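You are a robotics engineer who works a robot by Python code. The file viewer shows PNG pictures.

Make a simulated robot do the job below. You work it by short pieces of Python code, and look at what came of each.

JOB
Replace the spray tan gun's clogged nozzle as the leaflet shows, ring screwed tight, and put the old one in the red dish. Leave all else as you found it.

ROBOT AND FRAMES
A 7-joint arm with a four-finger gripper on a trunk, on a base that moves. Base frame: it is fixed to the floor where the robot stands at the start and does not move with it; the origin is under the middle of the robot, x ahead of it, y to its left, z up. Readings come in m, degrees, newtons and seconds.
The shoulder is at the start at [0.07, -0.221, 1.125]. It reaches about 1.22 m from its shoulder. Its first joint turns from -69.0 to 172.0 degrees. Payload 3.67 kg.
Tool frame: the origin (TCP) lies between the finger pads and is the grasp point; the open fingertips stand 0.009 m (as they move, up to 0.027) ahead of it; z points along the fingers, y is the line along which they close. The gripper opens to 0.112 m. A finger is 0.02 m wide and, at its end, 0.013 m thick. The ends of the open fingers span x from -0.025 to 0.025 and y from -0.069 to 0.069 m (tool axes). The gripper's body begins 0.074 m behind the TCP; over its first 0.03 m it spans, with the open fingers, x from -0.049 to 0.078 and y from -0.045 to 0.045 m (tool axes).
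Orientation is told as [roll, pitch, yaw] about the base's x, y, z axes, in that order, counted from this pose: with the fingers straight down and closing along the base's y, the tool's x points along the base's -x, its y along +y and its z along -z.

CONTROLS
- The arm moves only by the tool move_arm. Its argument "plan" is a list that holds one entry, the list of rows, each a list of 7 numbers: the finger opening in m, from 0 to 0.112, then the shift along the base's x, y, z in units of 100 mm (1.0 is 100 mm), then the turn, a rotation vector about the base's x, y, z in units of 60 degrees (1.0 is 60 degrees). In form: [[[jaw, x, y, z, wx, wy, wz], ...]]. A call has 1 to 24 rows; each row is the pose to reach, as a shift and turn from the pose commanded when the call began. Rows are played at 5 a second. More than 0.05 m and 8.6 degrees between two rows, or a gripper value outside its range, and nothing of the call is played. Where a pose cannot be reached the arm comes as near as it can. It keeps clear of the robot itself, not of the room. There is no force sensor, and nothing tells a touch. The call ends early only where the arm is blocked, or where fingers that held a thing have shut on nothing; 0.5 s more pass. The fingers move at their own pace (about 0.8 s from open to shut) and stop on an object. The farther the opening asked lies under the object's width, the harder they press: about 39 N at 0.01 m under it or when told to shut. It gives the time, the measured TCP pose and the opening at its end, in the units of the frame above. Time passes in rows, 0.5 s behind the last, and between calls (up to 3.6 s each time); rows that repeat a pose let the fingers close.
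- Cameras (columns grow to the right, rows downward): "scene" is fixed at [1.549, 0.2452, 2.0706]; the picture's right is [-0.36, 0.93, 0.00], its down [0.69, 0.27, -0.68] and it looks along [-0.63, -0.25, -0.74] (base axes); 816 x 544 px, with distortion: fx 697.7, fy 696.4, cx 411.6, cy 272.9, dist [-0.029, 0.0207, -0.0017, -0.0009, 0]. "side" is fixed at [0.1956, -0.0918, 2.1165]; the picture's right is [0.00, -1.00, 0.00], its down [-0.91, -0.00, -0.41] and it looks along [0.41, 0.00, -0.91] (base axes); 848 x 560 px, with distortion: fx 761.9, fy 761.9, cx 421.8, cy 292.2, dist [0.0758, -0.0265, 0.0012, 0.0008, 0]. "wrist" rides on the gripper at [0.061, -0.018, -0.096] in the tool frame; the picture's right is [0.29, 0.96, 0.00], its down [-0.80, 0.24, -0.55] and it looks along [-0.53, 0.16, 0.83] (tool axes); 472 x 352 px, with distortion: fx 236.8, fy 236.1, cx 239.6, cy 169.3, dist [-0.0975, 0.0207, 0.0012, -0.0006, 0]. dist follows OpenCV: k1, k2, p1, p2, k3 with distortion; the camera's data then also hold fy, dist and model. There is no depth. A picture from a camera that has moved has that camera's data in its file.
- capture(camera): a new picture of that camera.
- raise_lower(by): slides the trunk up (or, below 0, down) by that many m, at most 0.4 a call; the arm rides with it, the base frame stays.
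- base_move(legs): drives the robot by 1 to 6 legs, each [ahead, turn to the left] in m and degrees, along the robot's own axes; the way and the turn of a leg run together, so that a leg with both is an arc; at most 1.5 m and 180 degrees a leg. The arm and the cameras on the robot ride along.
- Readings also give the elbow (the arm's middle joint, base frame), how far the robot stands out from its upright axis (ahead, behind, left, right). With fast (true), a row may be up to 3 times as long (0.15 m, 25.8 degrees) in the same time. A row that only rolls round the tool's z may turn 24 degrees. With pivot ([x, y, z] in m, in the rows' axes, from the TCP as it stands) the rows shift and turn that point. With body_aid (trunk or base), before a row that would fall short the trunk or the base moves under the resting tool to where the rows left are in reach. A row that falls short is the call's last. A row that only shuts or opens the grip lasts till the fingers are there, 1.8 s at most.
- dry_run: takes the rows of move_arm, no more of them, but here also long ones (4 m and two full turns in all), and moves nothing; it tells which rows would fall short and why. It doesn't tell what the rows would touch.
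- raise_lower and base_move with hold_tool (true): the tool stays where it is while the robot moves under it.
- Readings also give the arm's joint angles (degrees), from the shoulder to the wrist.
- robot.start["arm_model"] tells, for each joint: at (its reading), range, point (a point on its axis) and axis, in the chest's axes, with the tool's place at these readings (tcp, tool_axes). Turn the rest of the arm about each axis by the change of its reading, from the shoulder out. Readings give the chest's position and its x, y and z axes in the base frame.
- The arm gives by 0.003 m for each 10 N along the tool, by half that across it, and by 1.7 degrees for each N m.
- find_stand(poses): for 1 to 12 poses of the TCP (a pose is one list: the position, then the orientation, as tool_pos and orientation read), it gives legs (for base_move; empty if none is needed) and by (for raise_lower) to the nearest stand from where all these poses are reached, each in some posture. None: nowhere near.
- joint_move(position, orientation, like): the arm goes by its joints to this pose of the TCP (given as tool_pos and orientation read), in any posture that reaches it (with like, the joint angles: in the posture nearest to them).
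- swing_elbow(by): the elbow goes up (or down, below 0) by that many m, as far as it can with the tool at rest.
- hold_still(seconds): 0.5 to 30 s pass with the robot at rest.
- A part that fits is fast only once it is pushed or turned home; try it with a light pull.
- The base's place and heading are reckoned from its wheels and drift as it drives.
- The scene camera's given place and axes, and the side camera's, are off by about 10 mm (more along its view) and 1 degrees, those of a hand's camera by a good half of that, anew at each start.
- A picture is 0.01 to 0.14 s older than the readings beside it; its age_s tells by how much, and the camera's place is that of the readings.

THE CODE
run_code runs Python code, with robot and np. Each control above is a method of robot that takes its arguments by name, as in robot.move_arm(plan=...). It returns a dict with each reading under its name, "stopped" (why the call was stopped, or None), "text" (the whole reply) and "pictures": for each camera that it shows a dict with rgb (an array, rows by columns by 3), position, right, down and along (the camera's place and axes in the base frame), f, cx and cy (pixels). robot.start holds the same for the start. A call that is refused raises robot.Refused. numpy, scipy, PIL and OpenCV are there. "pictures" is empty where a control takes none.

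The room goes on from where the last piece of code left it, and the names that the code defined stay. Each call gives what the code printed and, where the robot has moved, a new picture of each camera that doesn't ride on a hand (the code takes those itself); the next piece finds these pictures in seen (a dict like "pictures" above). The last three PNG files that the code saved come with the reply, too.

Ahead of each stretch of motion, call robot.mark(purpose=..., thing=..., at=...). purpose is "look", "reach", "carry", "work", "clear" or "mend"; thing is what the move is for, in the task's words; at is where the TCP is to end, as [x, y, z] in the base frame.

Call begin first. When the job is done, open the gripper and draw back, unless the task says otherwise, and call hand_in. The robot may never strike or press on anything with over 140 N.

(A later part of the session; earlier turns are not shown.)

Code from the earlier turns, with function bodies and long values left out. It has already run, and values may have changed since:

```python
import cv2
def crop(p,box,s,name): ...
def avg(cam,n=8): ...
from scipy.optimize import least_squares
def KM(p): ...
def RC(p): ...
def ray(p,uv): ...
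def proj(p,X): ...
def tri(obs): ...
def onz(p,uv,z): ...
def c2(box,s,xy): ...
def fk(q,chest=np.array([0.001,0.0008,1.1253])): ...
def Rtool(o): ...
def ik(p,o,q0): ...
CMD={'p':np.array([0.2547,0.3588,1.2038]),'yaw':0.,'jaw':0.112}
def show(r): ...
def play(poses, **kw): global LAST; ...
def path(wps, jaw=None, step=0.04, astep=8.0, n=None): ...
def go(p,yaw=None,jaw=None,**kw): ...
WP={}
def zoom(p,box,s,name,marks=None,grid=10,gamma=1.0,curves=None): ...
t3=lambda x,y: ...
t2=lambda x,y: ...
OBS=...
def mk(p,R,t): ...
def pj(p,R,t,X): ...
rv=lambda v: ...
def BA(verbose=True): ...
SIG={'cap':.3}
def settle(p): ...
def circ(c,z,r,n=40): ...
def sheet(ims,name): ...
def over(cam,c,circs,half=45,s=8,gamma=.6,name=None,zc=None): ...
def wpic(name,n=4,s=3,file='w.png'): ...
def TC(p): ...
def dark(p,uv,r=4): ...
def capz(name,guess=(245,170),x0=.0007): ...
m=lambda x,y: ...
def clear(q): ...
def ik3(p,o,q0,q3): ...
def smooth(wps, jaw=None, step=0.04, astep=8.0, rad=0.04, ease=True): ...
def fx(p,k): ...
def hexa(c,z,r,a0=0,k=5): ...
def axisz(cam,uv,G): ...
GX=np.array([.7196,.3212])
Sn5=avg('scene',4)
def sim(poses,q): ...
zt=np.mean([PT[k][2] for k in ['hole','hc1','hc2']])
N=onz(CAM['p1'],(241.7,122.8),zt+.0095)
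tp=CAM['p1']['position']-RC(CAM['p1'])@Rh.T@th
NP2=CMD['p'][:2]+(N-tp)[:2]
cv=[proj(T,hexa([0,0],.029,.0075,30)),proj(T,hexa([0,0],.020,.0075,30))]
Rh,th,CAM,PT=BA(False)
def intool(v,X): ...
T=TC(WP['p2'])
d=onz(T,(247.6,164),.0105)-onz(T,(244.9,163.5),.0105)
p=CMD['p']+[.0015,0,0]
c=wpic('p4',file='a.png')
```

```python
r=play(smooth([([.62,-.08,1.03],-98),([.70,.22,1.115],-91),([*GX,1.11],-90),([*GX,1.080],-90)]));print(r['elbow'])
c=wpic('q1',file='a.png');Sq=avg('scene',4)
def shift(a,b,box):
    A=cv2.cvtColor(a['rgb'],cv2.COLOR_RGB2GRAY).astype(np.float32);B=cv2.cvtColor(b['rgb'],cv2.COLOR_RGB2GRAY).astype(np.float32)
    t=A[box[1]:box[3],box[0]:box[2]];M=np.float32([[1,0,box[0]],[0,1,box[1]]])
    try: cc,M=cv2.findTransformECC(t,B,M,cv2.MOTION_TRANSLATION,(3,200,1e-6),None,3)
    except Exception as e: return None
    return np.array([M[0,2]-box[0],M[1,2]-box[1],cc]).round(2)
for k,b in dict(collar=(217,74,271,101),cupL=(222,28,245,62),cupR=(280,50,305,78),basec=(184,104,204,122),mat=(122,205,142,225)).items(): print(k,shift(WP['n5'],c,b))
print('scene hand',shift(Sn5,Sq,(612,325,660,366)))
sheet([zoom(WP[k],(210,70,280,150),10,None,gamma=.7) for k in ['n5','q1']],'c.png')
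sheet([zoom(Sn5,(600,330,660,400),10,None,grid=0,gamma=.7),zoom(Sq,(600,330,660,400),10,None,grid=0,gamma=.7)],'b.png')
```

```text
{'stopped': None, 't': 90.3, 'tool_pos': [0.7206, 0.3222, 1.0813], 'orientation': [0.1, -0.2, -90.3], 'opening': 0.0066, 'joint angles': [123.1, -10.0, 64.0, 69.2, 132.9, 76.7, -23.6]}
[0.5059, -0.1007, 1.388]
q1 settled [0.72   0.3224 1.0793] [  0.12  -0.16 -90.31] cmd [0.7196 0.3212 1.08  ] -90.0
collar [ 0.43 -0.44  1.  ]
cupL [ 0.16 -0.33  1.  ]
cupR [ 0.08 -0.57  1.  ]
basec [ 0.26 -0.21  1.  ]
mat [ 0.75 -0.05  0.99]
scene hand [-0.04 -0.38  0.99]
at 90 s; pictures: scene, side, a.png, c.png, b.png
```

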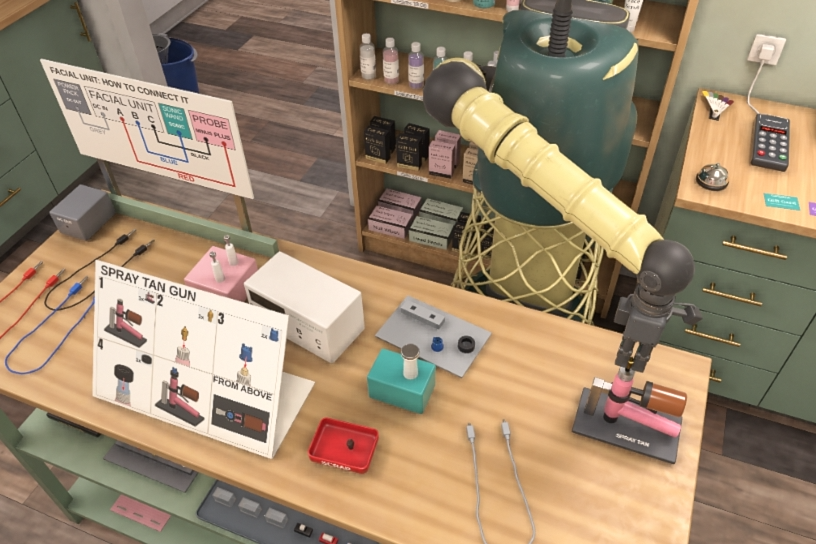

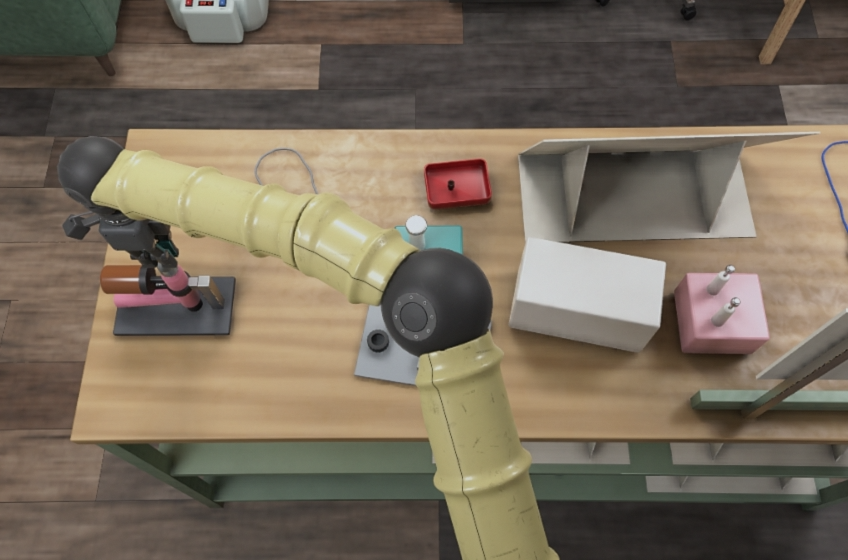

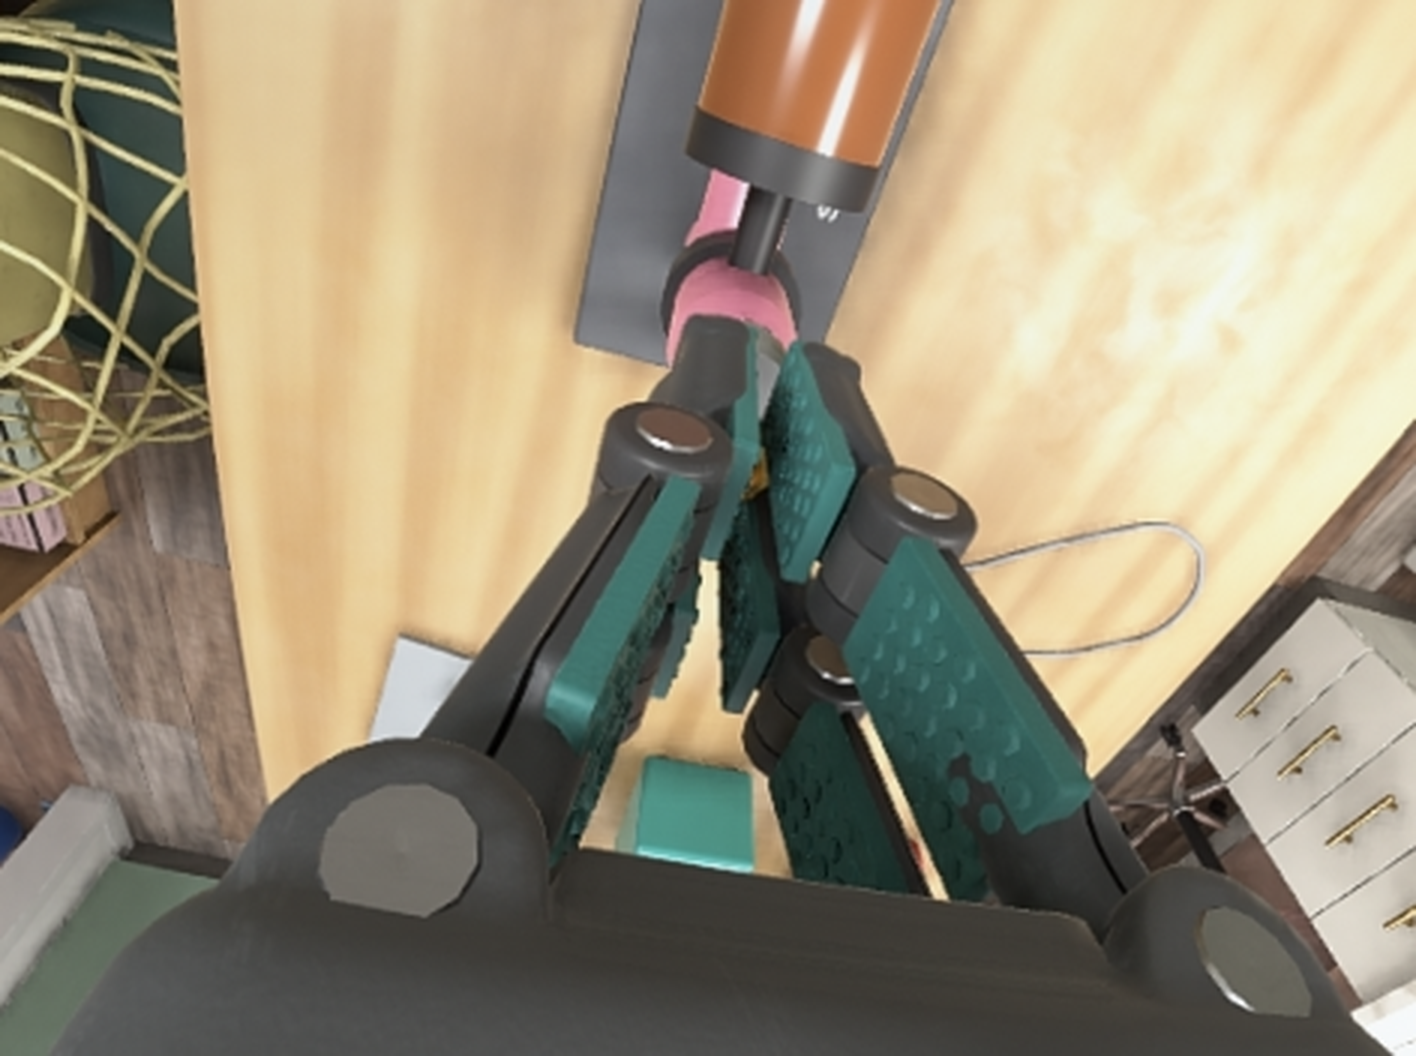

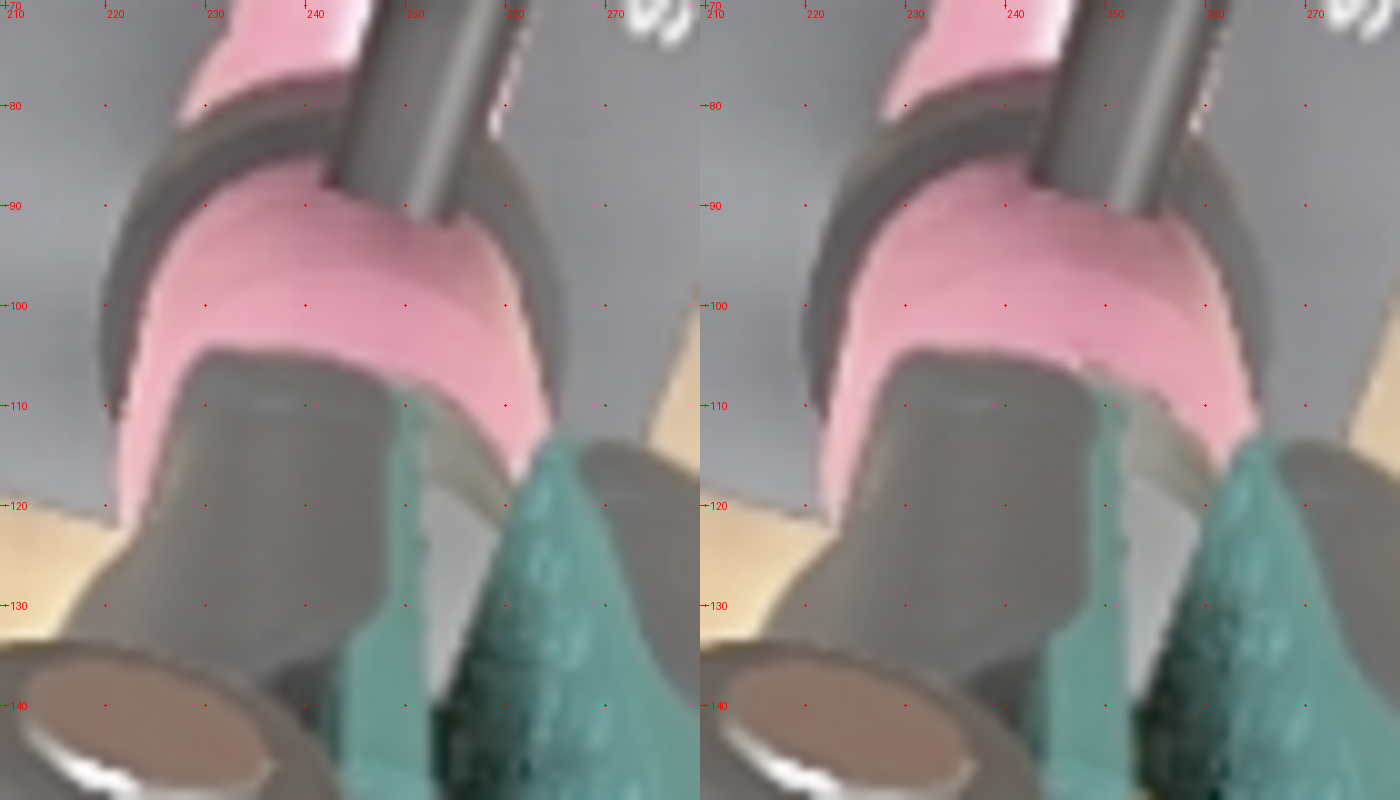

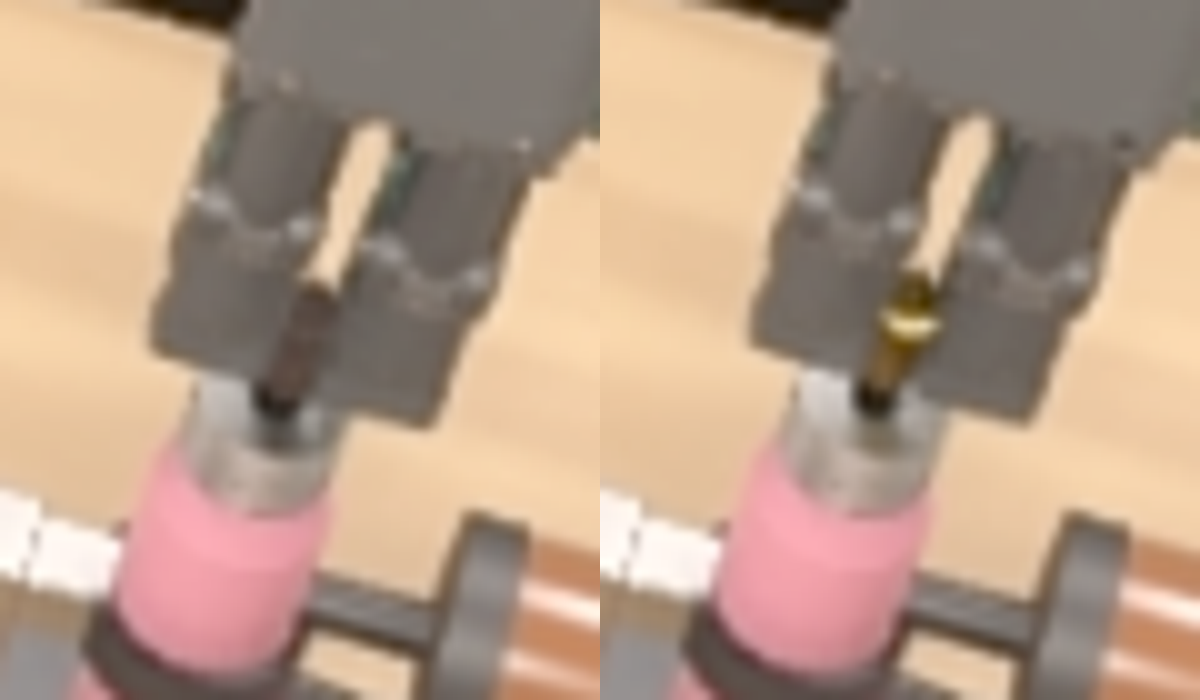

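```python
robot.mark(purpose='work',thing='new nozzle (push into the gun)',at=[*GX,1.061])
r=go([*GX,1.069],n=5)
c=wpic('q2',file=None)
def cmp(a,b):
    for k,bx in dict(collar=(217,76,271,101),cupL=(222,28,245,62),cupR=(280,50,305,78),basec=(184,104,204,122),mat=(122,205,142,225)).items(): print(k,shift(WP[a],WP[b],bx))
cmp('n4','q2')
sheet([zoom(WP[k],(215,70,275,180),10,None,gamma=.7) for k in ['n4','q2']],'c.png')
```

```text
{'stopped': None, 't': 91.6, 'tool_pos': [0.719, 0.3214, 1.0707], 'orientation': [0.1, -0.2, -90.3], 'opening': 0.0066, 'joint angles': [122.6, -10.0, 63.7, 69.7, 132.5, 76.0, -23.3]}
q2 settled [0.7194 0.3208 1.0714] [ 3.000e-02 -1.000e-01 -9.034e+01] cmd [0.7196 0.3212 1.069 ] -90.0
collar [-0.06  0.06  1.  ]
cupL [-0.33  0.2   1.  ]
cupR [-0.28 -0.13  1.  ]
basec [0.11 0.13 1.  ]
mat [0.98 0.43 0.99]
at 92 s; pictures: scene, side, c.png
```

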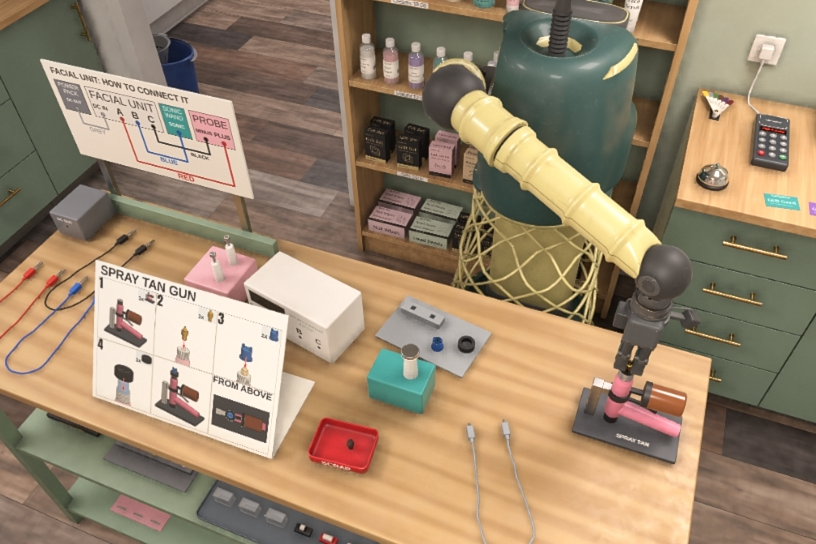

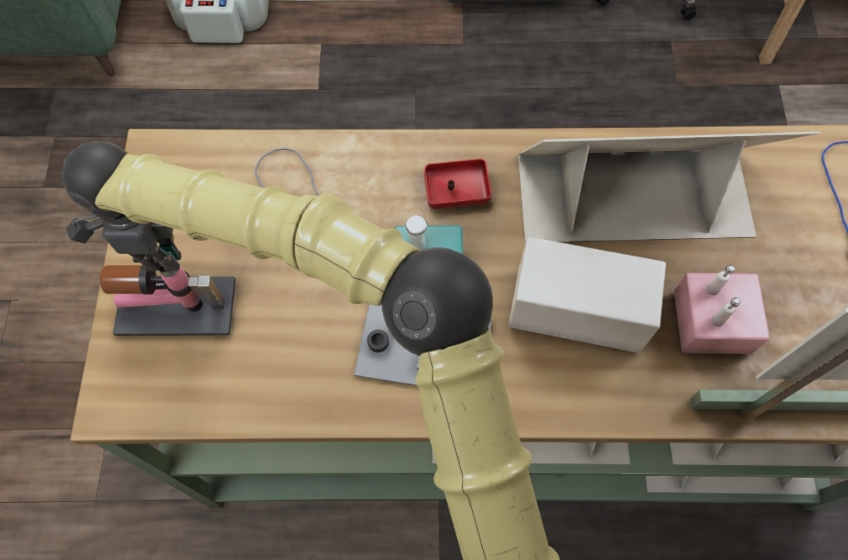

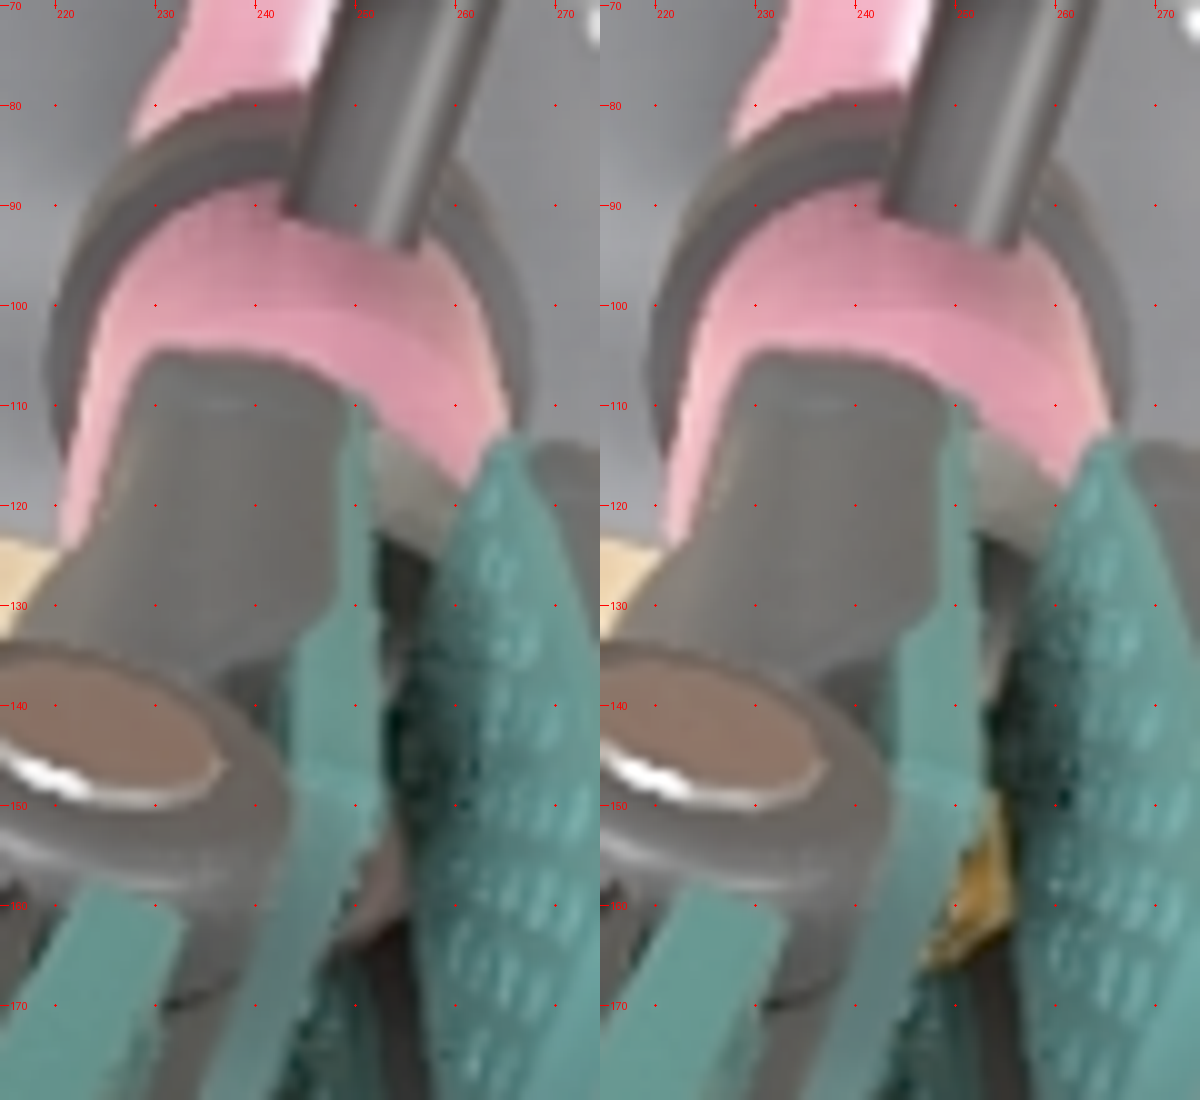

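```python
r=go([*GX,1.0625],n=3)
if r['tool_pos'][2]<1.0665:
    r=go([*GX,1.0555],n=4)
c=wpic('q3',file=None);cmp('n3','q3')
sheet([zoom(WP[k],(215,70,275,180),10,None,gamma=.7) for k in ['n3','q3']],'c.png')
```

```text
{'stopped': None, 't': 92.8, 'tool_pos': [0.7204, 0.3214, 1.0629], 'orientation': [0.1, 0.1, -89.8], 'opening': 0.0066, 'joint angles': [122.2, -9.8, 63.6, 70.3, 132.0, 75.2, -23.5]}
{'stopped': None, 't': 93.8, 'tool_pos': [0.7197, 0.3215, 1.0611], 'orientation': [0.0, 0.1, -89.8], 'opening': 0.0066, 'joint angles': [121.9, -9.9, 63.6, 70.1, 131.9, 75.2, -23.6]}
q3 settled [0.7201 0.3204 1.0607] [  0.17   0.2  -89.83] cmd [0.7196 0.3212 1.0555] -90.0
collar [-0.35 -0.1   1.  ]
cupL [-0.25 -0.91  1.  ]
cupR [ 0.04 -0.39  1.  ]
basec [-1.02  0.12  1.  ]
mat [-1.64  0.82  0.99]
at 94 s; pictures: scene, side, c.png
```

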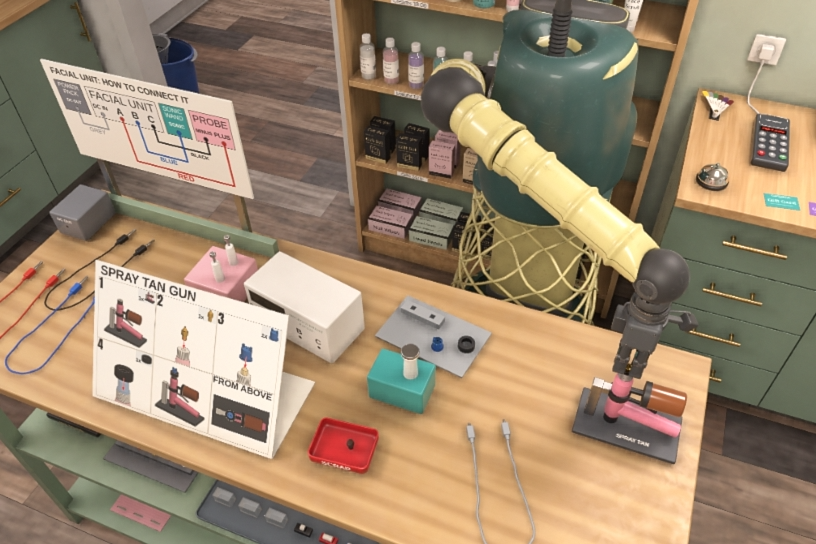

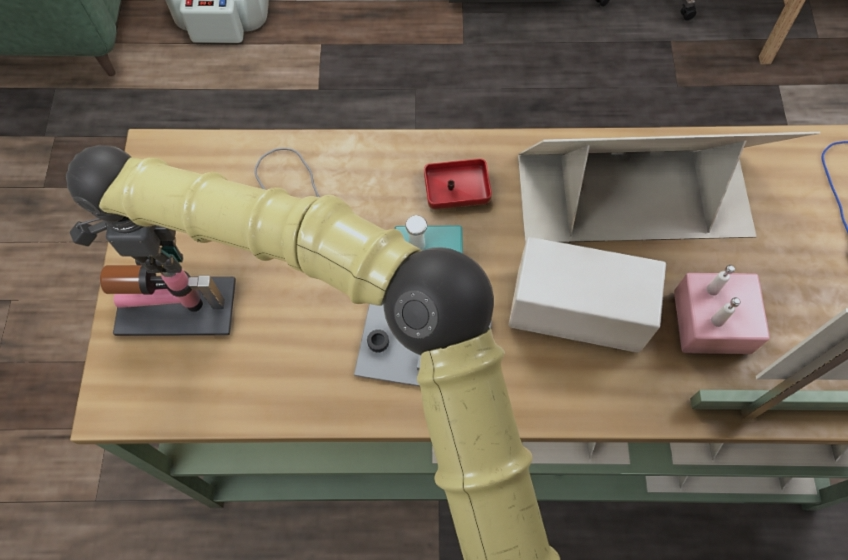

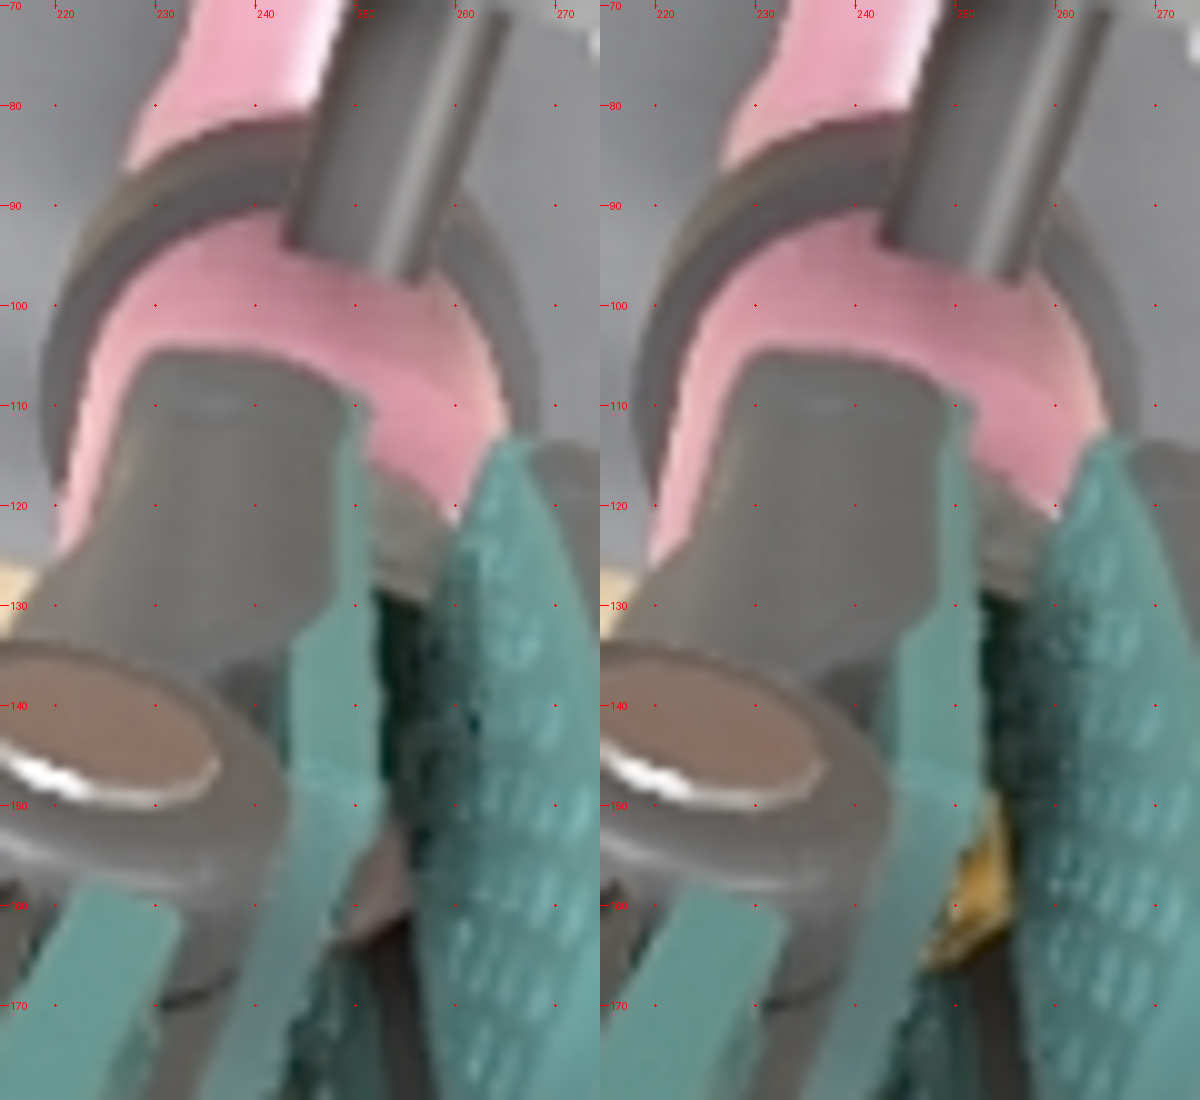

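```python
def vedge(k,u0,u1,v0,v1):
    a=WP[k]['rgb'].astype(float).mean(2)[v0:v1,u0:u1].mean(1);g=np.abs(np.diff(a));i=g.argmax();lo=max(0,i-2);w=g[lo:i+3];return round(v0+.5+(w*np.arange(lo,lo+len(w))).sum()/w.sum(),2)
Sq3=avg('scene',6)
robot.mark(purpose='work',thing='new nozzle (light pull to check)',at=[*GX,1.063])
r=go([*GX,1.063],n=3)
c=wpic('q4',file=None);cmp('q3','q4');Sq4=avg('scene',6);print('scene hand',shift(Sq3,Sq4,(612,300,670,366)))
for k in ['n2','n3','n4','n5','q1','q2','q3','q4']:print(k,WP[k]['cmd']['p'][2],WP[k]['tp'][2].round(4),vedge(k,253,256,119 if k not in('n5','q1') else 114,134 if k not in('n5','q1') else 124),vedge(k,253,257,106,121 if k not in('n4','q2') else 118))
sheet([zoom(WP[k],(215,70,275,180),10,None,gamma=.7) for k in ['q3','q4']],'c.png')
```

```text
{'stopped': None, 't': 94.8, 'tool_pos': [0.7192, 0.3225, 1.0644], 'orientation': [0.0, 0.0, -89.8], 'opening': 0.0066, 'joint angles': [122.1, -10.0, 63.8, 69.9, 131.9, 75.6, -23.5]}
q4 settled [0.7195 0.3219 1.0633] [ 7.000e-02 -7.000e-02 -8.981e+01] cmd [0.7196 0.3212 1.063 ] -90.0
collar [-0.08  0.12  1.  ]
cupL [0.08 0.77 0.99]
cupR [-0.7   0.57  1.  ]
basec [ 0.66 -0.8   0.99]
mat [ 1.07 -1.14  0.99]
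scene hand [ 0.74 -0.42  0.99]
n2 1.062 1.0629 128.63 117.69
n3 1.062 1.0626 128.74 116.56
n4 1.07 1.0685 123.32 112.74
n5 1.08 1.0788 118.36 109.29
q1 1.08 1.0793 117.4 108.43
q2 1.069 1.0714 123.14 113.22
q3 1.0555 1.0607 129.03 116.59
q4 1.063 1.0633 128.59 115.79
at 95 s; pictures: scene, side, c.png
```

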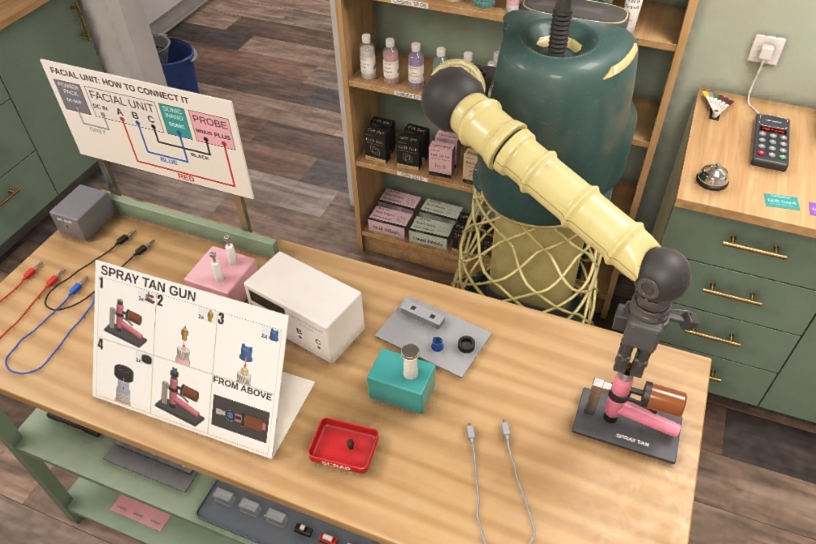

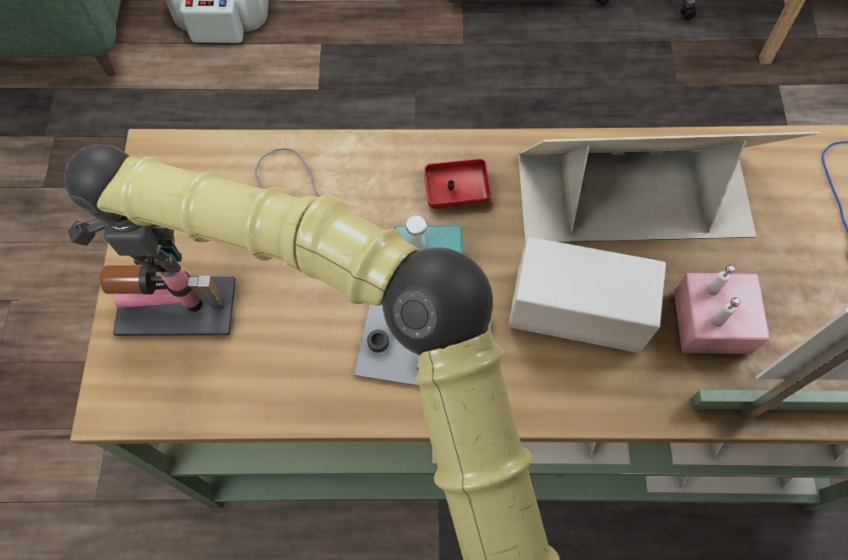

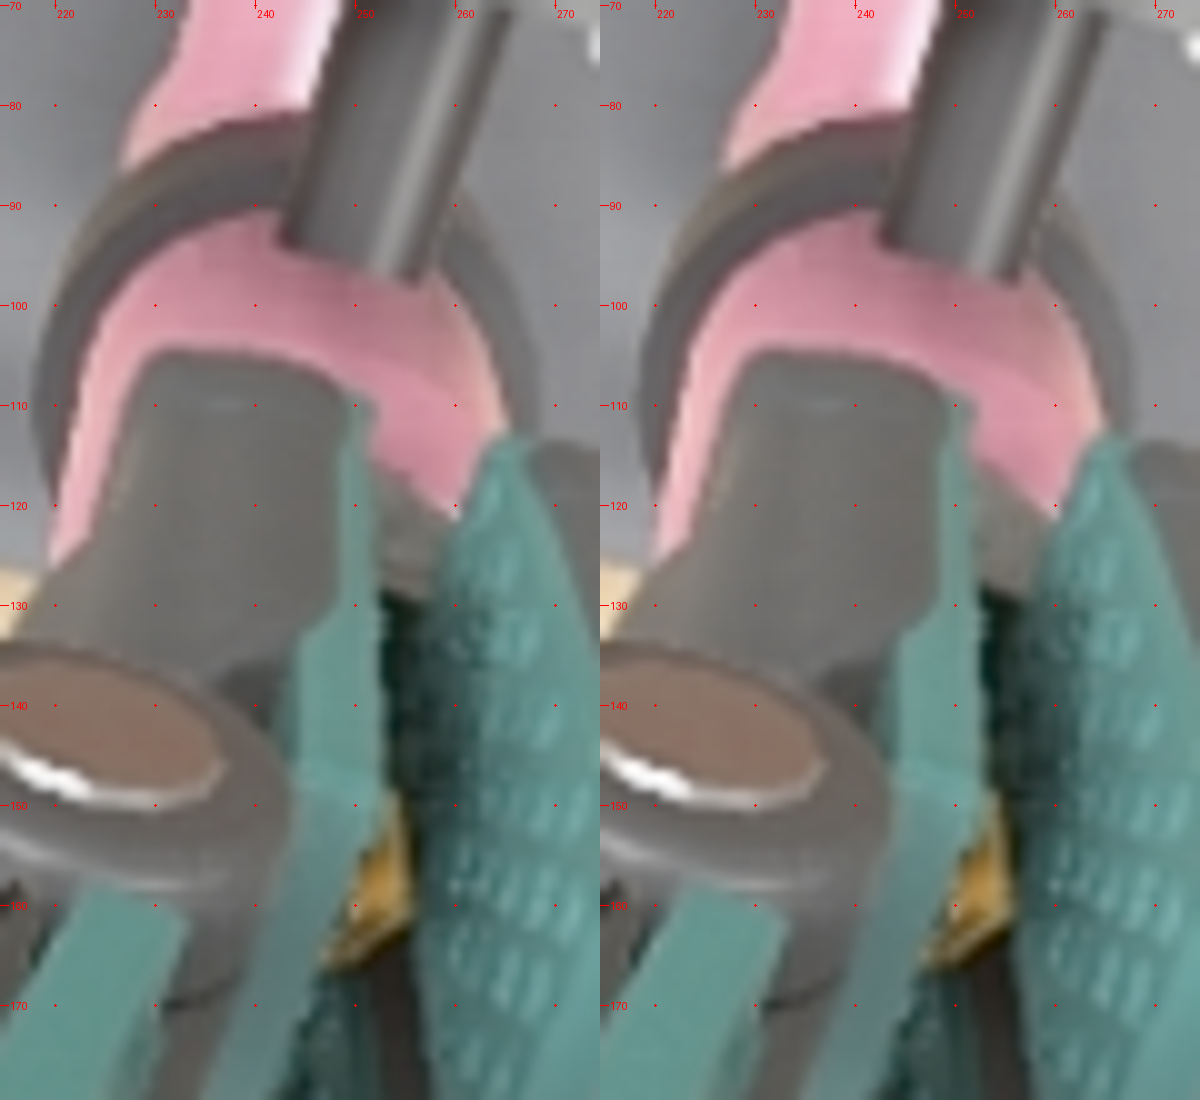

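```python
r=go([*GX,1.0641],n=2)
c=wpic('q5',file=None);cmp('q4','q5');Sq5=avg('scene',6);print('scene hand',shift(Sq4,Sq5,(612,300,670,366)),'fingers',shift(Sq3,Sq4,(611,350,648,374)),shift(Sq4,Sq5,(611,350,648,374)))
for k in ['n3','q3','q4','q5']:print(k,WP[k]['cmd']['p'][2],WP[k]['tp'][2].round(4),vedge(k,253,256,119,134),vedge(k,253,257,106,121),vedge(k,251,253,161,170))
```

```text
{'stopped': None, 't': 95.5, 'tool_pos': [0.7198, 0.3214, 1.0645], 'orientation': [0.1, 0.1, -89.8], 'opening': 0.0066, 'joint angles': [122.2, -9.8, 63.8, 70.1, 131.9, 75.4, -23.5]}
q5 settled [0.7192 0.3211 1.0643] [  0.09   0.14 -89.87] cmd [0.7196 0.3212 1.0641] -90.0
collar [ 0.1  -0.99  1.  ]
cupL [ 0.12 -1.57  0.99]
cupR [ 0.26 -1.35  1.  ]
basec [-0.07 -0.64  1.  ]
mat [-0.19  0.    1.  ]
scene hand [-0.53 -0.2   1.  ] fingers [ 0.89 -1.01  0.99] [-0.52 -0.17  1.  ]
n3 1.062 1.0626 128.74 116.56 162.65
q3 1.0555 1.0607 129.03 116.59 162.38
q4 1.063 1.0633 128.59 115.79 164.12
q5 1.0641 1.0643 126.46 115.0 162.39
at 95 s; pictures: scene, side
```

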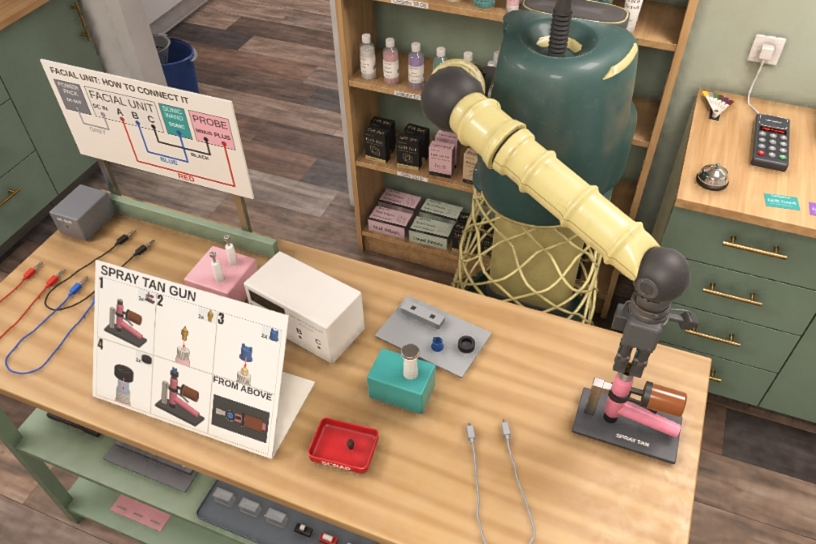

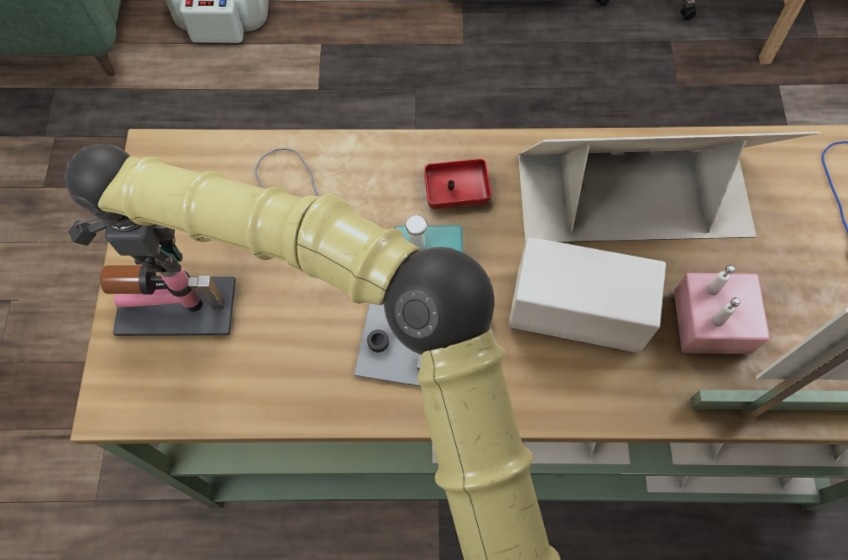

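```python
gray=lambda p:cv2.cvtColor(p['rgb'],cv2.COLOR_RGB2GRAY)
def maskw():
    M=np.full((352,472),255,np.uint8)
    poly=np.array([[0,1056],[230,800],[350,730],[470,470],[470,360],[560,345],[600,275],[720,285],[780,320],[900,340],[960,400],[1000,470],[1090,520],[1150,760],[1140,840],[1260,850],[1416,1020],[1416,1056]])//3
    cv2.fillPoly(M,[poly.astype(np.int32)],0);M=cv2.erode(M,np.ones((13,13),np.uint8));M[:6]=0;M[:,:6]=0;M[:,-6:]=0;return M
def track(a,b,P0,g=None):
    A=gray(WP[a]).astype(float);B=gray(WP[b]).astype(float)
    hp=lambda I:np.clip(128+2*(I-cv2.GaussianBlur(I,(0,0),5))*140/ I[maskw()>0].mean()*.7,0,255).astype(np.uint8)
    P1,st,er=cv2.calcOpticalFlowPyrLK(hp(A),hp(B),P0,None if g is None else g.astype(np.float32),winSize=(11,11),maxLevel=2 if g is None else 1,criteria=(3,50,.001),flags=0 if g is None else cv2.OPTFLOW_USE_INITIAL_FLOW)
    return P1,(st[:,0]>0)&(er[:,0]<14)
REF='n3'
P0=cv2.goodFeaturesToTrack(gray(WP[REF]),400,.004,5,mask=maskw())[:,0]
P1,ok=track(REF,'n6',P0)
XS=[];U=[]
for u,v,o_ in zip(P0,P1,ok):
    o,d=ray(CAM[REF],u)
    if 215<u[0]<325 and u[1]<112:
        if u[1]<38: continue
        if u[1]<79 and not(268<u[0]<286 and u[1]>68): z=.995
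        elif 215<u[0]<268: z=.98
        else: z=.869
        X=onz(CAM[REF],u,z)
    elif 180<u[0]<215 and u[1]<125: X=onz(CAM[REF],u,.869)
    else:
        if not o_: continue
        X,e=tri([(CAM[REF],u),(CAM['n6'],v)]);t=(X-o)@d
        if t<.15 or e[0]/t>.002: continue
        X=o+d*min(t,3)
    XS.append(X);U.append(u)
XS=np.array(XS);U=np.float32(U);print(len(U))
def relpose(k,verbose=True):
    P1,ok=track(REF,k,U,proj(CAM[k],XS));c=CAM[REF];Rt=RC(c)@Rh.T;tp=c['position']-Rt@th
    def f(x):
        R=rv(x[3:])@Rt;return (pj(c,R@Rh,tp+x[:3]+R@th,XS[ok])-P1[ok]).ravel()
    s=least_squares(f,np.zeros(6),loss='cauchy',f_scale=.15,x_scale=.001);x=s.x
    tip=x[:3]+(rv(x[3:])-np.eye(3))@Rt@np.array([0,0,.028])
    if verbose:print(k,'tip shift vs n3 (mm)',(tip*1000).round(2),'rot',np.degrees(x[3:]).round(2),'n',ok.sum(),'med',np.median(abs(s.fun)).round(2),'| cmd',((WP[k]['cmd']['p']-WP[REF]['cmd']['p'])*1000).round(1))
    return tip
for k in ['l2','l3','n2','n4','n5','q1','q2','q3','q4','q5']:relpose(k)
zoom(WP[REF],(0,0,472,352),2.5,'a.png',grid=0,marks=U)
```

```text
Traceback (most recent call last):
  File "code50", line 17, in <module>
    o,d=ray(CAM[REF],u)
            ~~~^^^^^
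KeyError: 'n3'
at 95 s; pictures: none, as the robot has not moved
```

```python
def fillcams():
    for k,p in WP.items():
        if k not in CAM: Rt=Rtool(p['to']);CAM[k]=mk(p,Rt@Rh,p['tp']+Rt@th)
fillcams()
XS=[];U=[]
for u,v,o_ in zip(P0,P1,ok):
    o,d=ray(CAM[REF],u)
    if 215<u[0]<325 and u[1]<112:
        if u[1]<38: continue
        if u[1]<79 and not(268<u[0]<286 and u[1]>68): z=.995
        elif 215<u[0]<268: z=.98
        else: z=.869
        X=onz(CAM[REF],u,z)
    elif 180<u[0]<215 and u[1]<125: X=onz(CAM[REF],u,.869)
    else:
        if not o_: continue
        X,e=tri([(CAM[REF],u),(CAM['n6'],v)]);t=(X-o)@d
        if t<.15 or e[0]/t>.002: continue
        X=o+d*min(t,3)
    XS.append(X);U.append(u)
XS=np.array(XS);U=np.float32(U);print(len(U))
def relpose(k,verbose=True):
    P1,ok=track(REF,k,U,proj(CAM[k],XS));c=CAM[REF];Rt=RC(c)@Rh.T;tp=c['position']-Rt@th
    def f(x):
        R=rv(x[3:])@Rt;return (pj(c,R@Rh,tp+x[:3]+R@th,XS[ok])-P1[ok]).ravel()
    s=least_squares(f,np.zeros(6),loss='soft_l1',f_scale=.3,x_scale=.001)
    s=least_squares(f,s.x,loss='cauchy',f_scale=.2,x_scale=.001);x=s.x
    tip=x[:3]+(rv(x[3:])-np.eye(3))@Rt@np.array([0,0,.028])
    if verbose:print(k,'tip shift vs n3 (mm)',(tip*1000).round(2),'rot',np.degrees(x[3:]).round(2),'n',ok.sum(),'med',np.median(abs(s.fun)).round(2),'| cmd',((WP[k]['cmd']['p']-WP[REF]['cmd']['p'])*1000).round(1))
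    return tip
for k in ['l2','l3','n2','n4','n5','q1','q2','q3','q4','q5']:relpose(k)
zoom(WP[REF],(0,0,472,352),2.5,'a.png',grid=0,marks=U)
```

```text
175
l2 tip shift vs n3 (mm) [-0.6   0.8   6.16] rot [-0.01  0.   -0.04] n 175 med 0.08 | cmd [0.2 0.6 7.5]
l3 tip shift vs n3 (mm) [-0.57  0.71  6.81] rot [ 0.01  0.   -0.04] n 175 med 0.08 | cmd [0.2 0.6 7.5]
n2 tip shift vs n3 (mm) [-0.21  0.08  0.31] rot [-0.01  0.   -0.  ] n 175 med 0.05 | cmd [0. 0. 0.]
n4 tip shift vs n3 (mm) [ 0.05 -0.57  6.53] rot [ 0.01  0.   -0.  ] n 175 med 0.08 | cmd [0. 0. 8.]
n5 tip shift vs n3 (mm) [ 0.33  0.2  16.36] rot [ 0.04 -0.   -0.05] n 169 med 0.11 | cmd [ 0.  0. 18.]
q1 tip shift vs n3 (mm) [-0.2  -0.02 16.76] rot [-0.04 -0.2  -0.35] n 169 med 0.1 | cmd [ 0.  0. 18.]
q2 tip shift vs n3 (mm) [-0.22 -0.36  7.02] rot [-0.03 -0.18 -0.37] n 175 med 0.11 | cmd [0. 0. 7.]
q3 tip shift vs n3 (mm) [ 0.32 -0.64 -1.85] rot [ 0.21 -0.17  0.16] n 175 med 0.1 | cmd [ 0.   0.  -6.5]
q4 tip shift vs n3 (mm) [0.04 0.22 1.06] rot [ 0.09 -0.21  0.15] n 175 med 0.08 | cmd [0. 0. 1.]
q5 tip shift vs n3 (mm) [ 0.14 -0.6   1.3 ] rot [ 0.22 -0.23  0.14] n 175 med 0.09 | cmd [0.  0.  2.1]
at 95 s; pictures: a.png
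```

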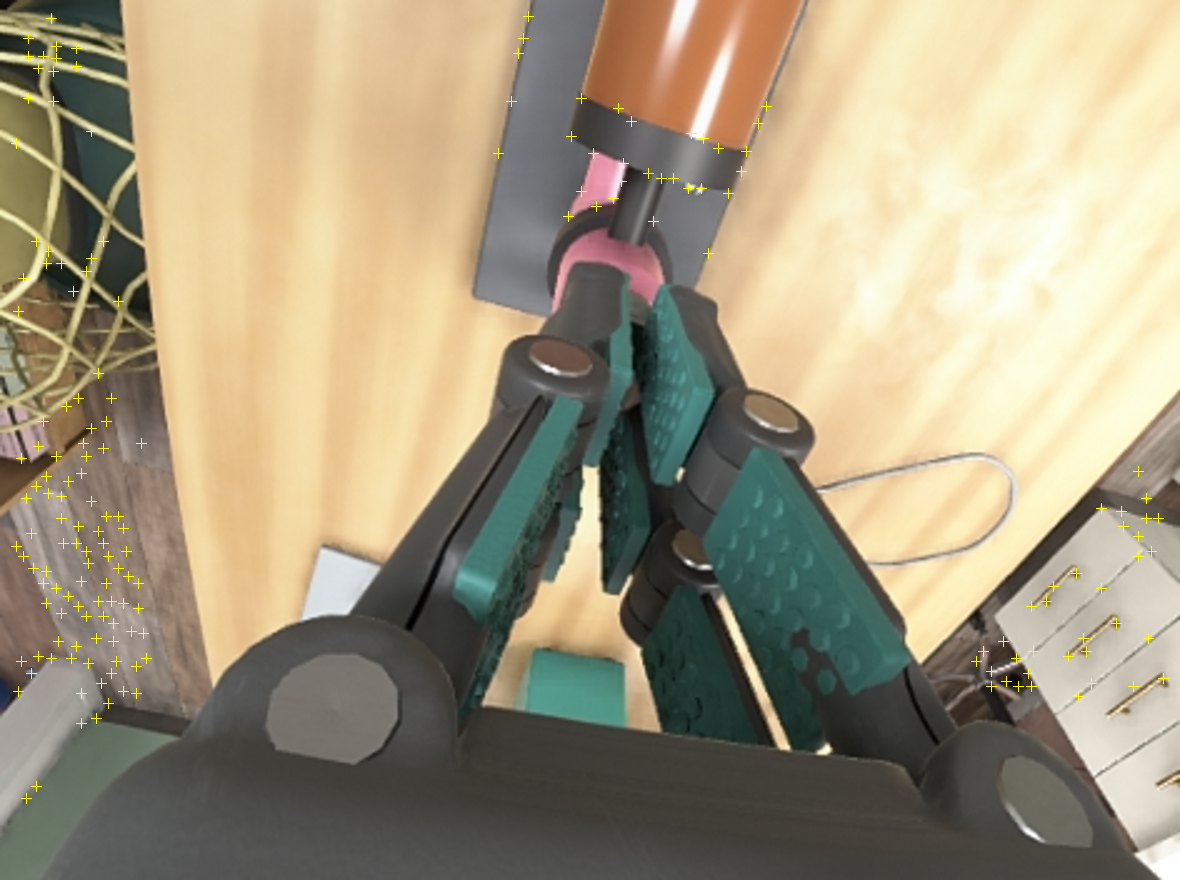

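```python
robot.mark(purpose='work',thing='new nozzle (take it higher, to press it home)',at=[*GX,1.063])
r=play([(0,np.r_[GX,1.063],-90),(.024,np.r_[GX,1.063],-90)])
c=wpic('q6',n=6,file=None)
def camrel(k):
    P1,ok=track(REF,k,U,proj(CAM[k],XS));c=CAM[REF];Rt=RC(c)@Rh.T;tp=c['position']-Rt@th
    def f(x):
        R=rv(x[3:])@Rt;return (pj(c,R@Rh,tp+x[:3]+R@th,XS[ok])-P1[ok]).ravel()
    s=least_squares(f,np.zeros(6),loss='soft_l1',f_scale=.3,x_scale=.001);x=least_squares(f,s.x,loss='cauchy',f_scale=.2,x_scale=.001).x
    R=rv(x[3:])@Rt;return mk(WP[k],R@Rh,tp+x[:3]+R@th)
relpose('q6')
ca=camrel('n2');cb=camrel('q6');A=onz(ca,(244.6,154.7),1.0425);print(A)
def ov(c,g): return zoom(c,(218,118,272,172),13,None,gamma=g,curves=[proj(c,hexa(A,1.033,.0074,0)),proj(c,hexa(A,1.0425,.0074,0)),proj(c,circ(A,1.033,.013))])
sheet([ov(ca,.55),ov(cb,.7)],'c.png')
```

```text
{'stopped': None, 't': 96.2, 'tool_pos': [0.719, 0.3231, 1.0634], 'orientation': [0.0, 0.1, -89.8], 'opening': 0.0238, 'joint angles': [122.1, -9.8, 63.8, 70.1, 131.9, 75.4, -23.4]}
q6 settled [0.7199 0.3222 1.0629] [  0.2    0.18 -89.85] cmd [0.7196 0.3212 1.063 ] -90.0
q6 tip shift vs n3 (mm) [-0.47  0.02  0.97] rot [ 0.2  -0.21  0.13] n 175 med 0.09 | cmd [0. 0. 1.]
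[0.71858772 0.32129312 1.0425    ]
at 96 s; pictures: scene, side, c.png
```

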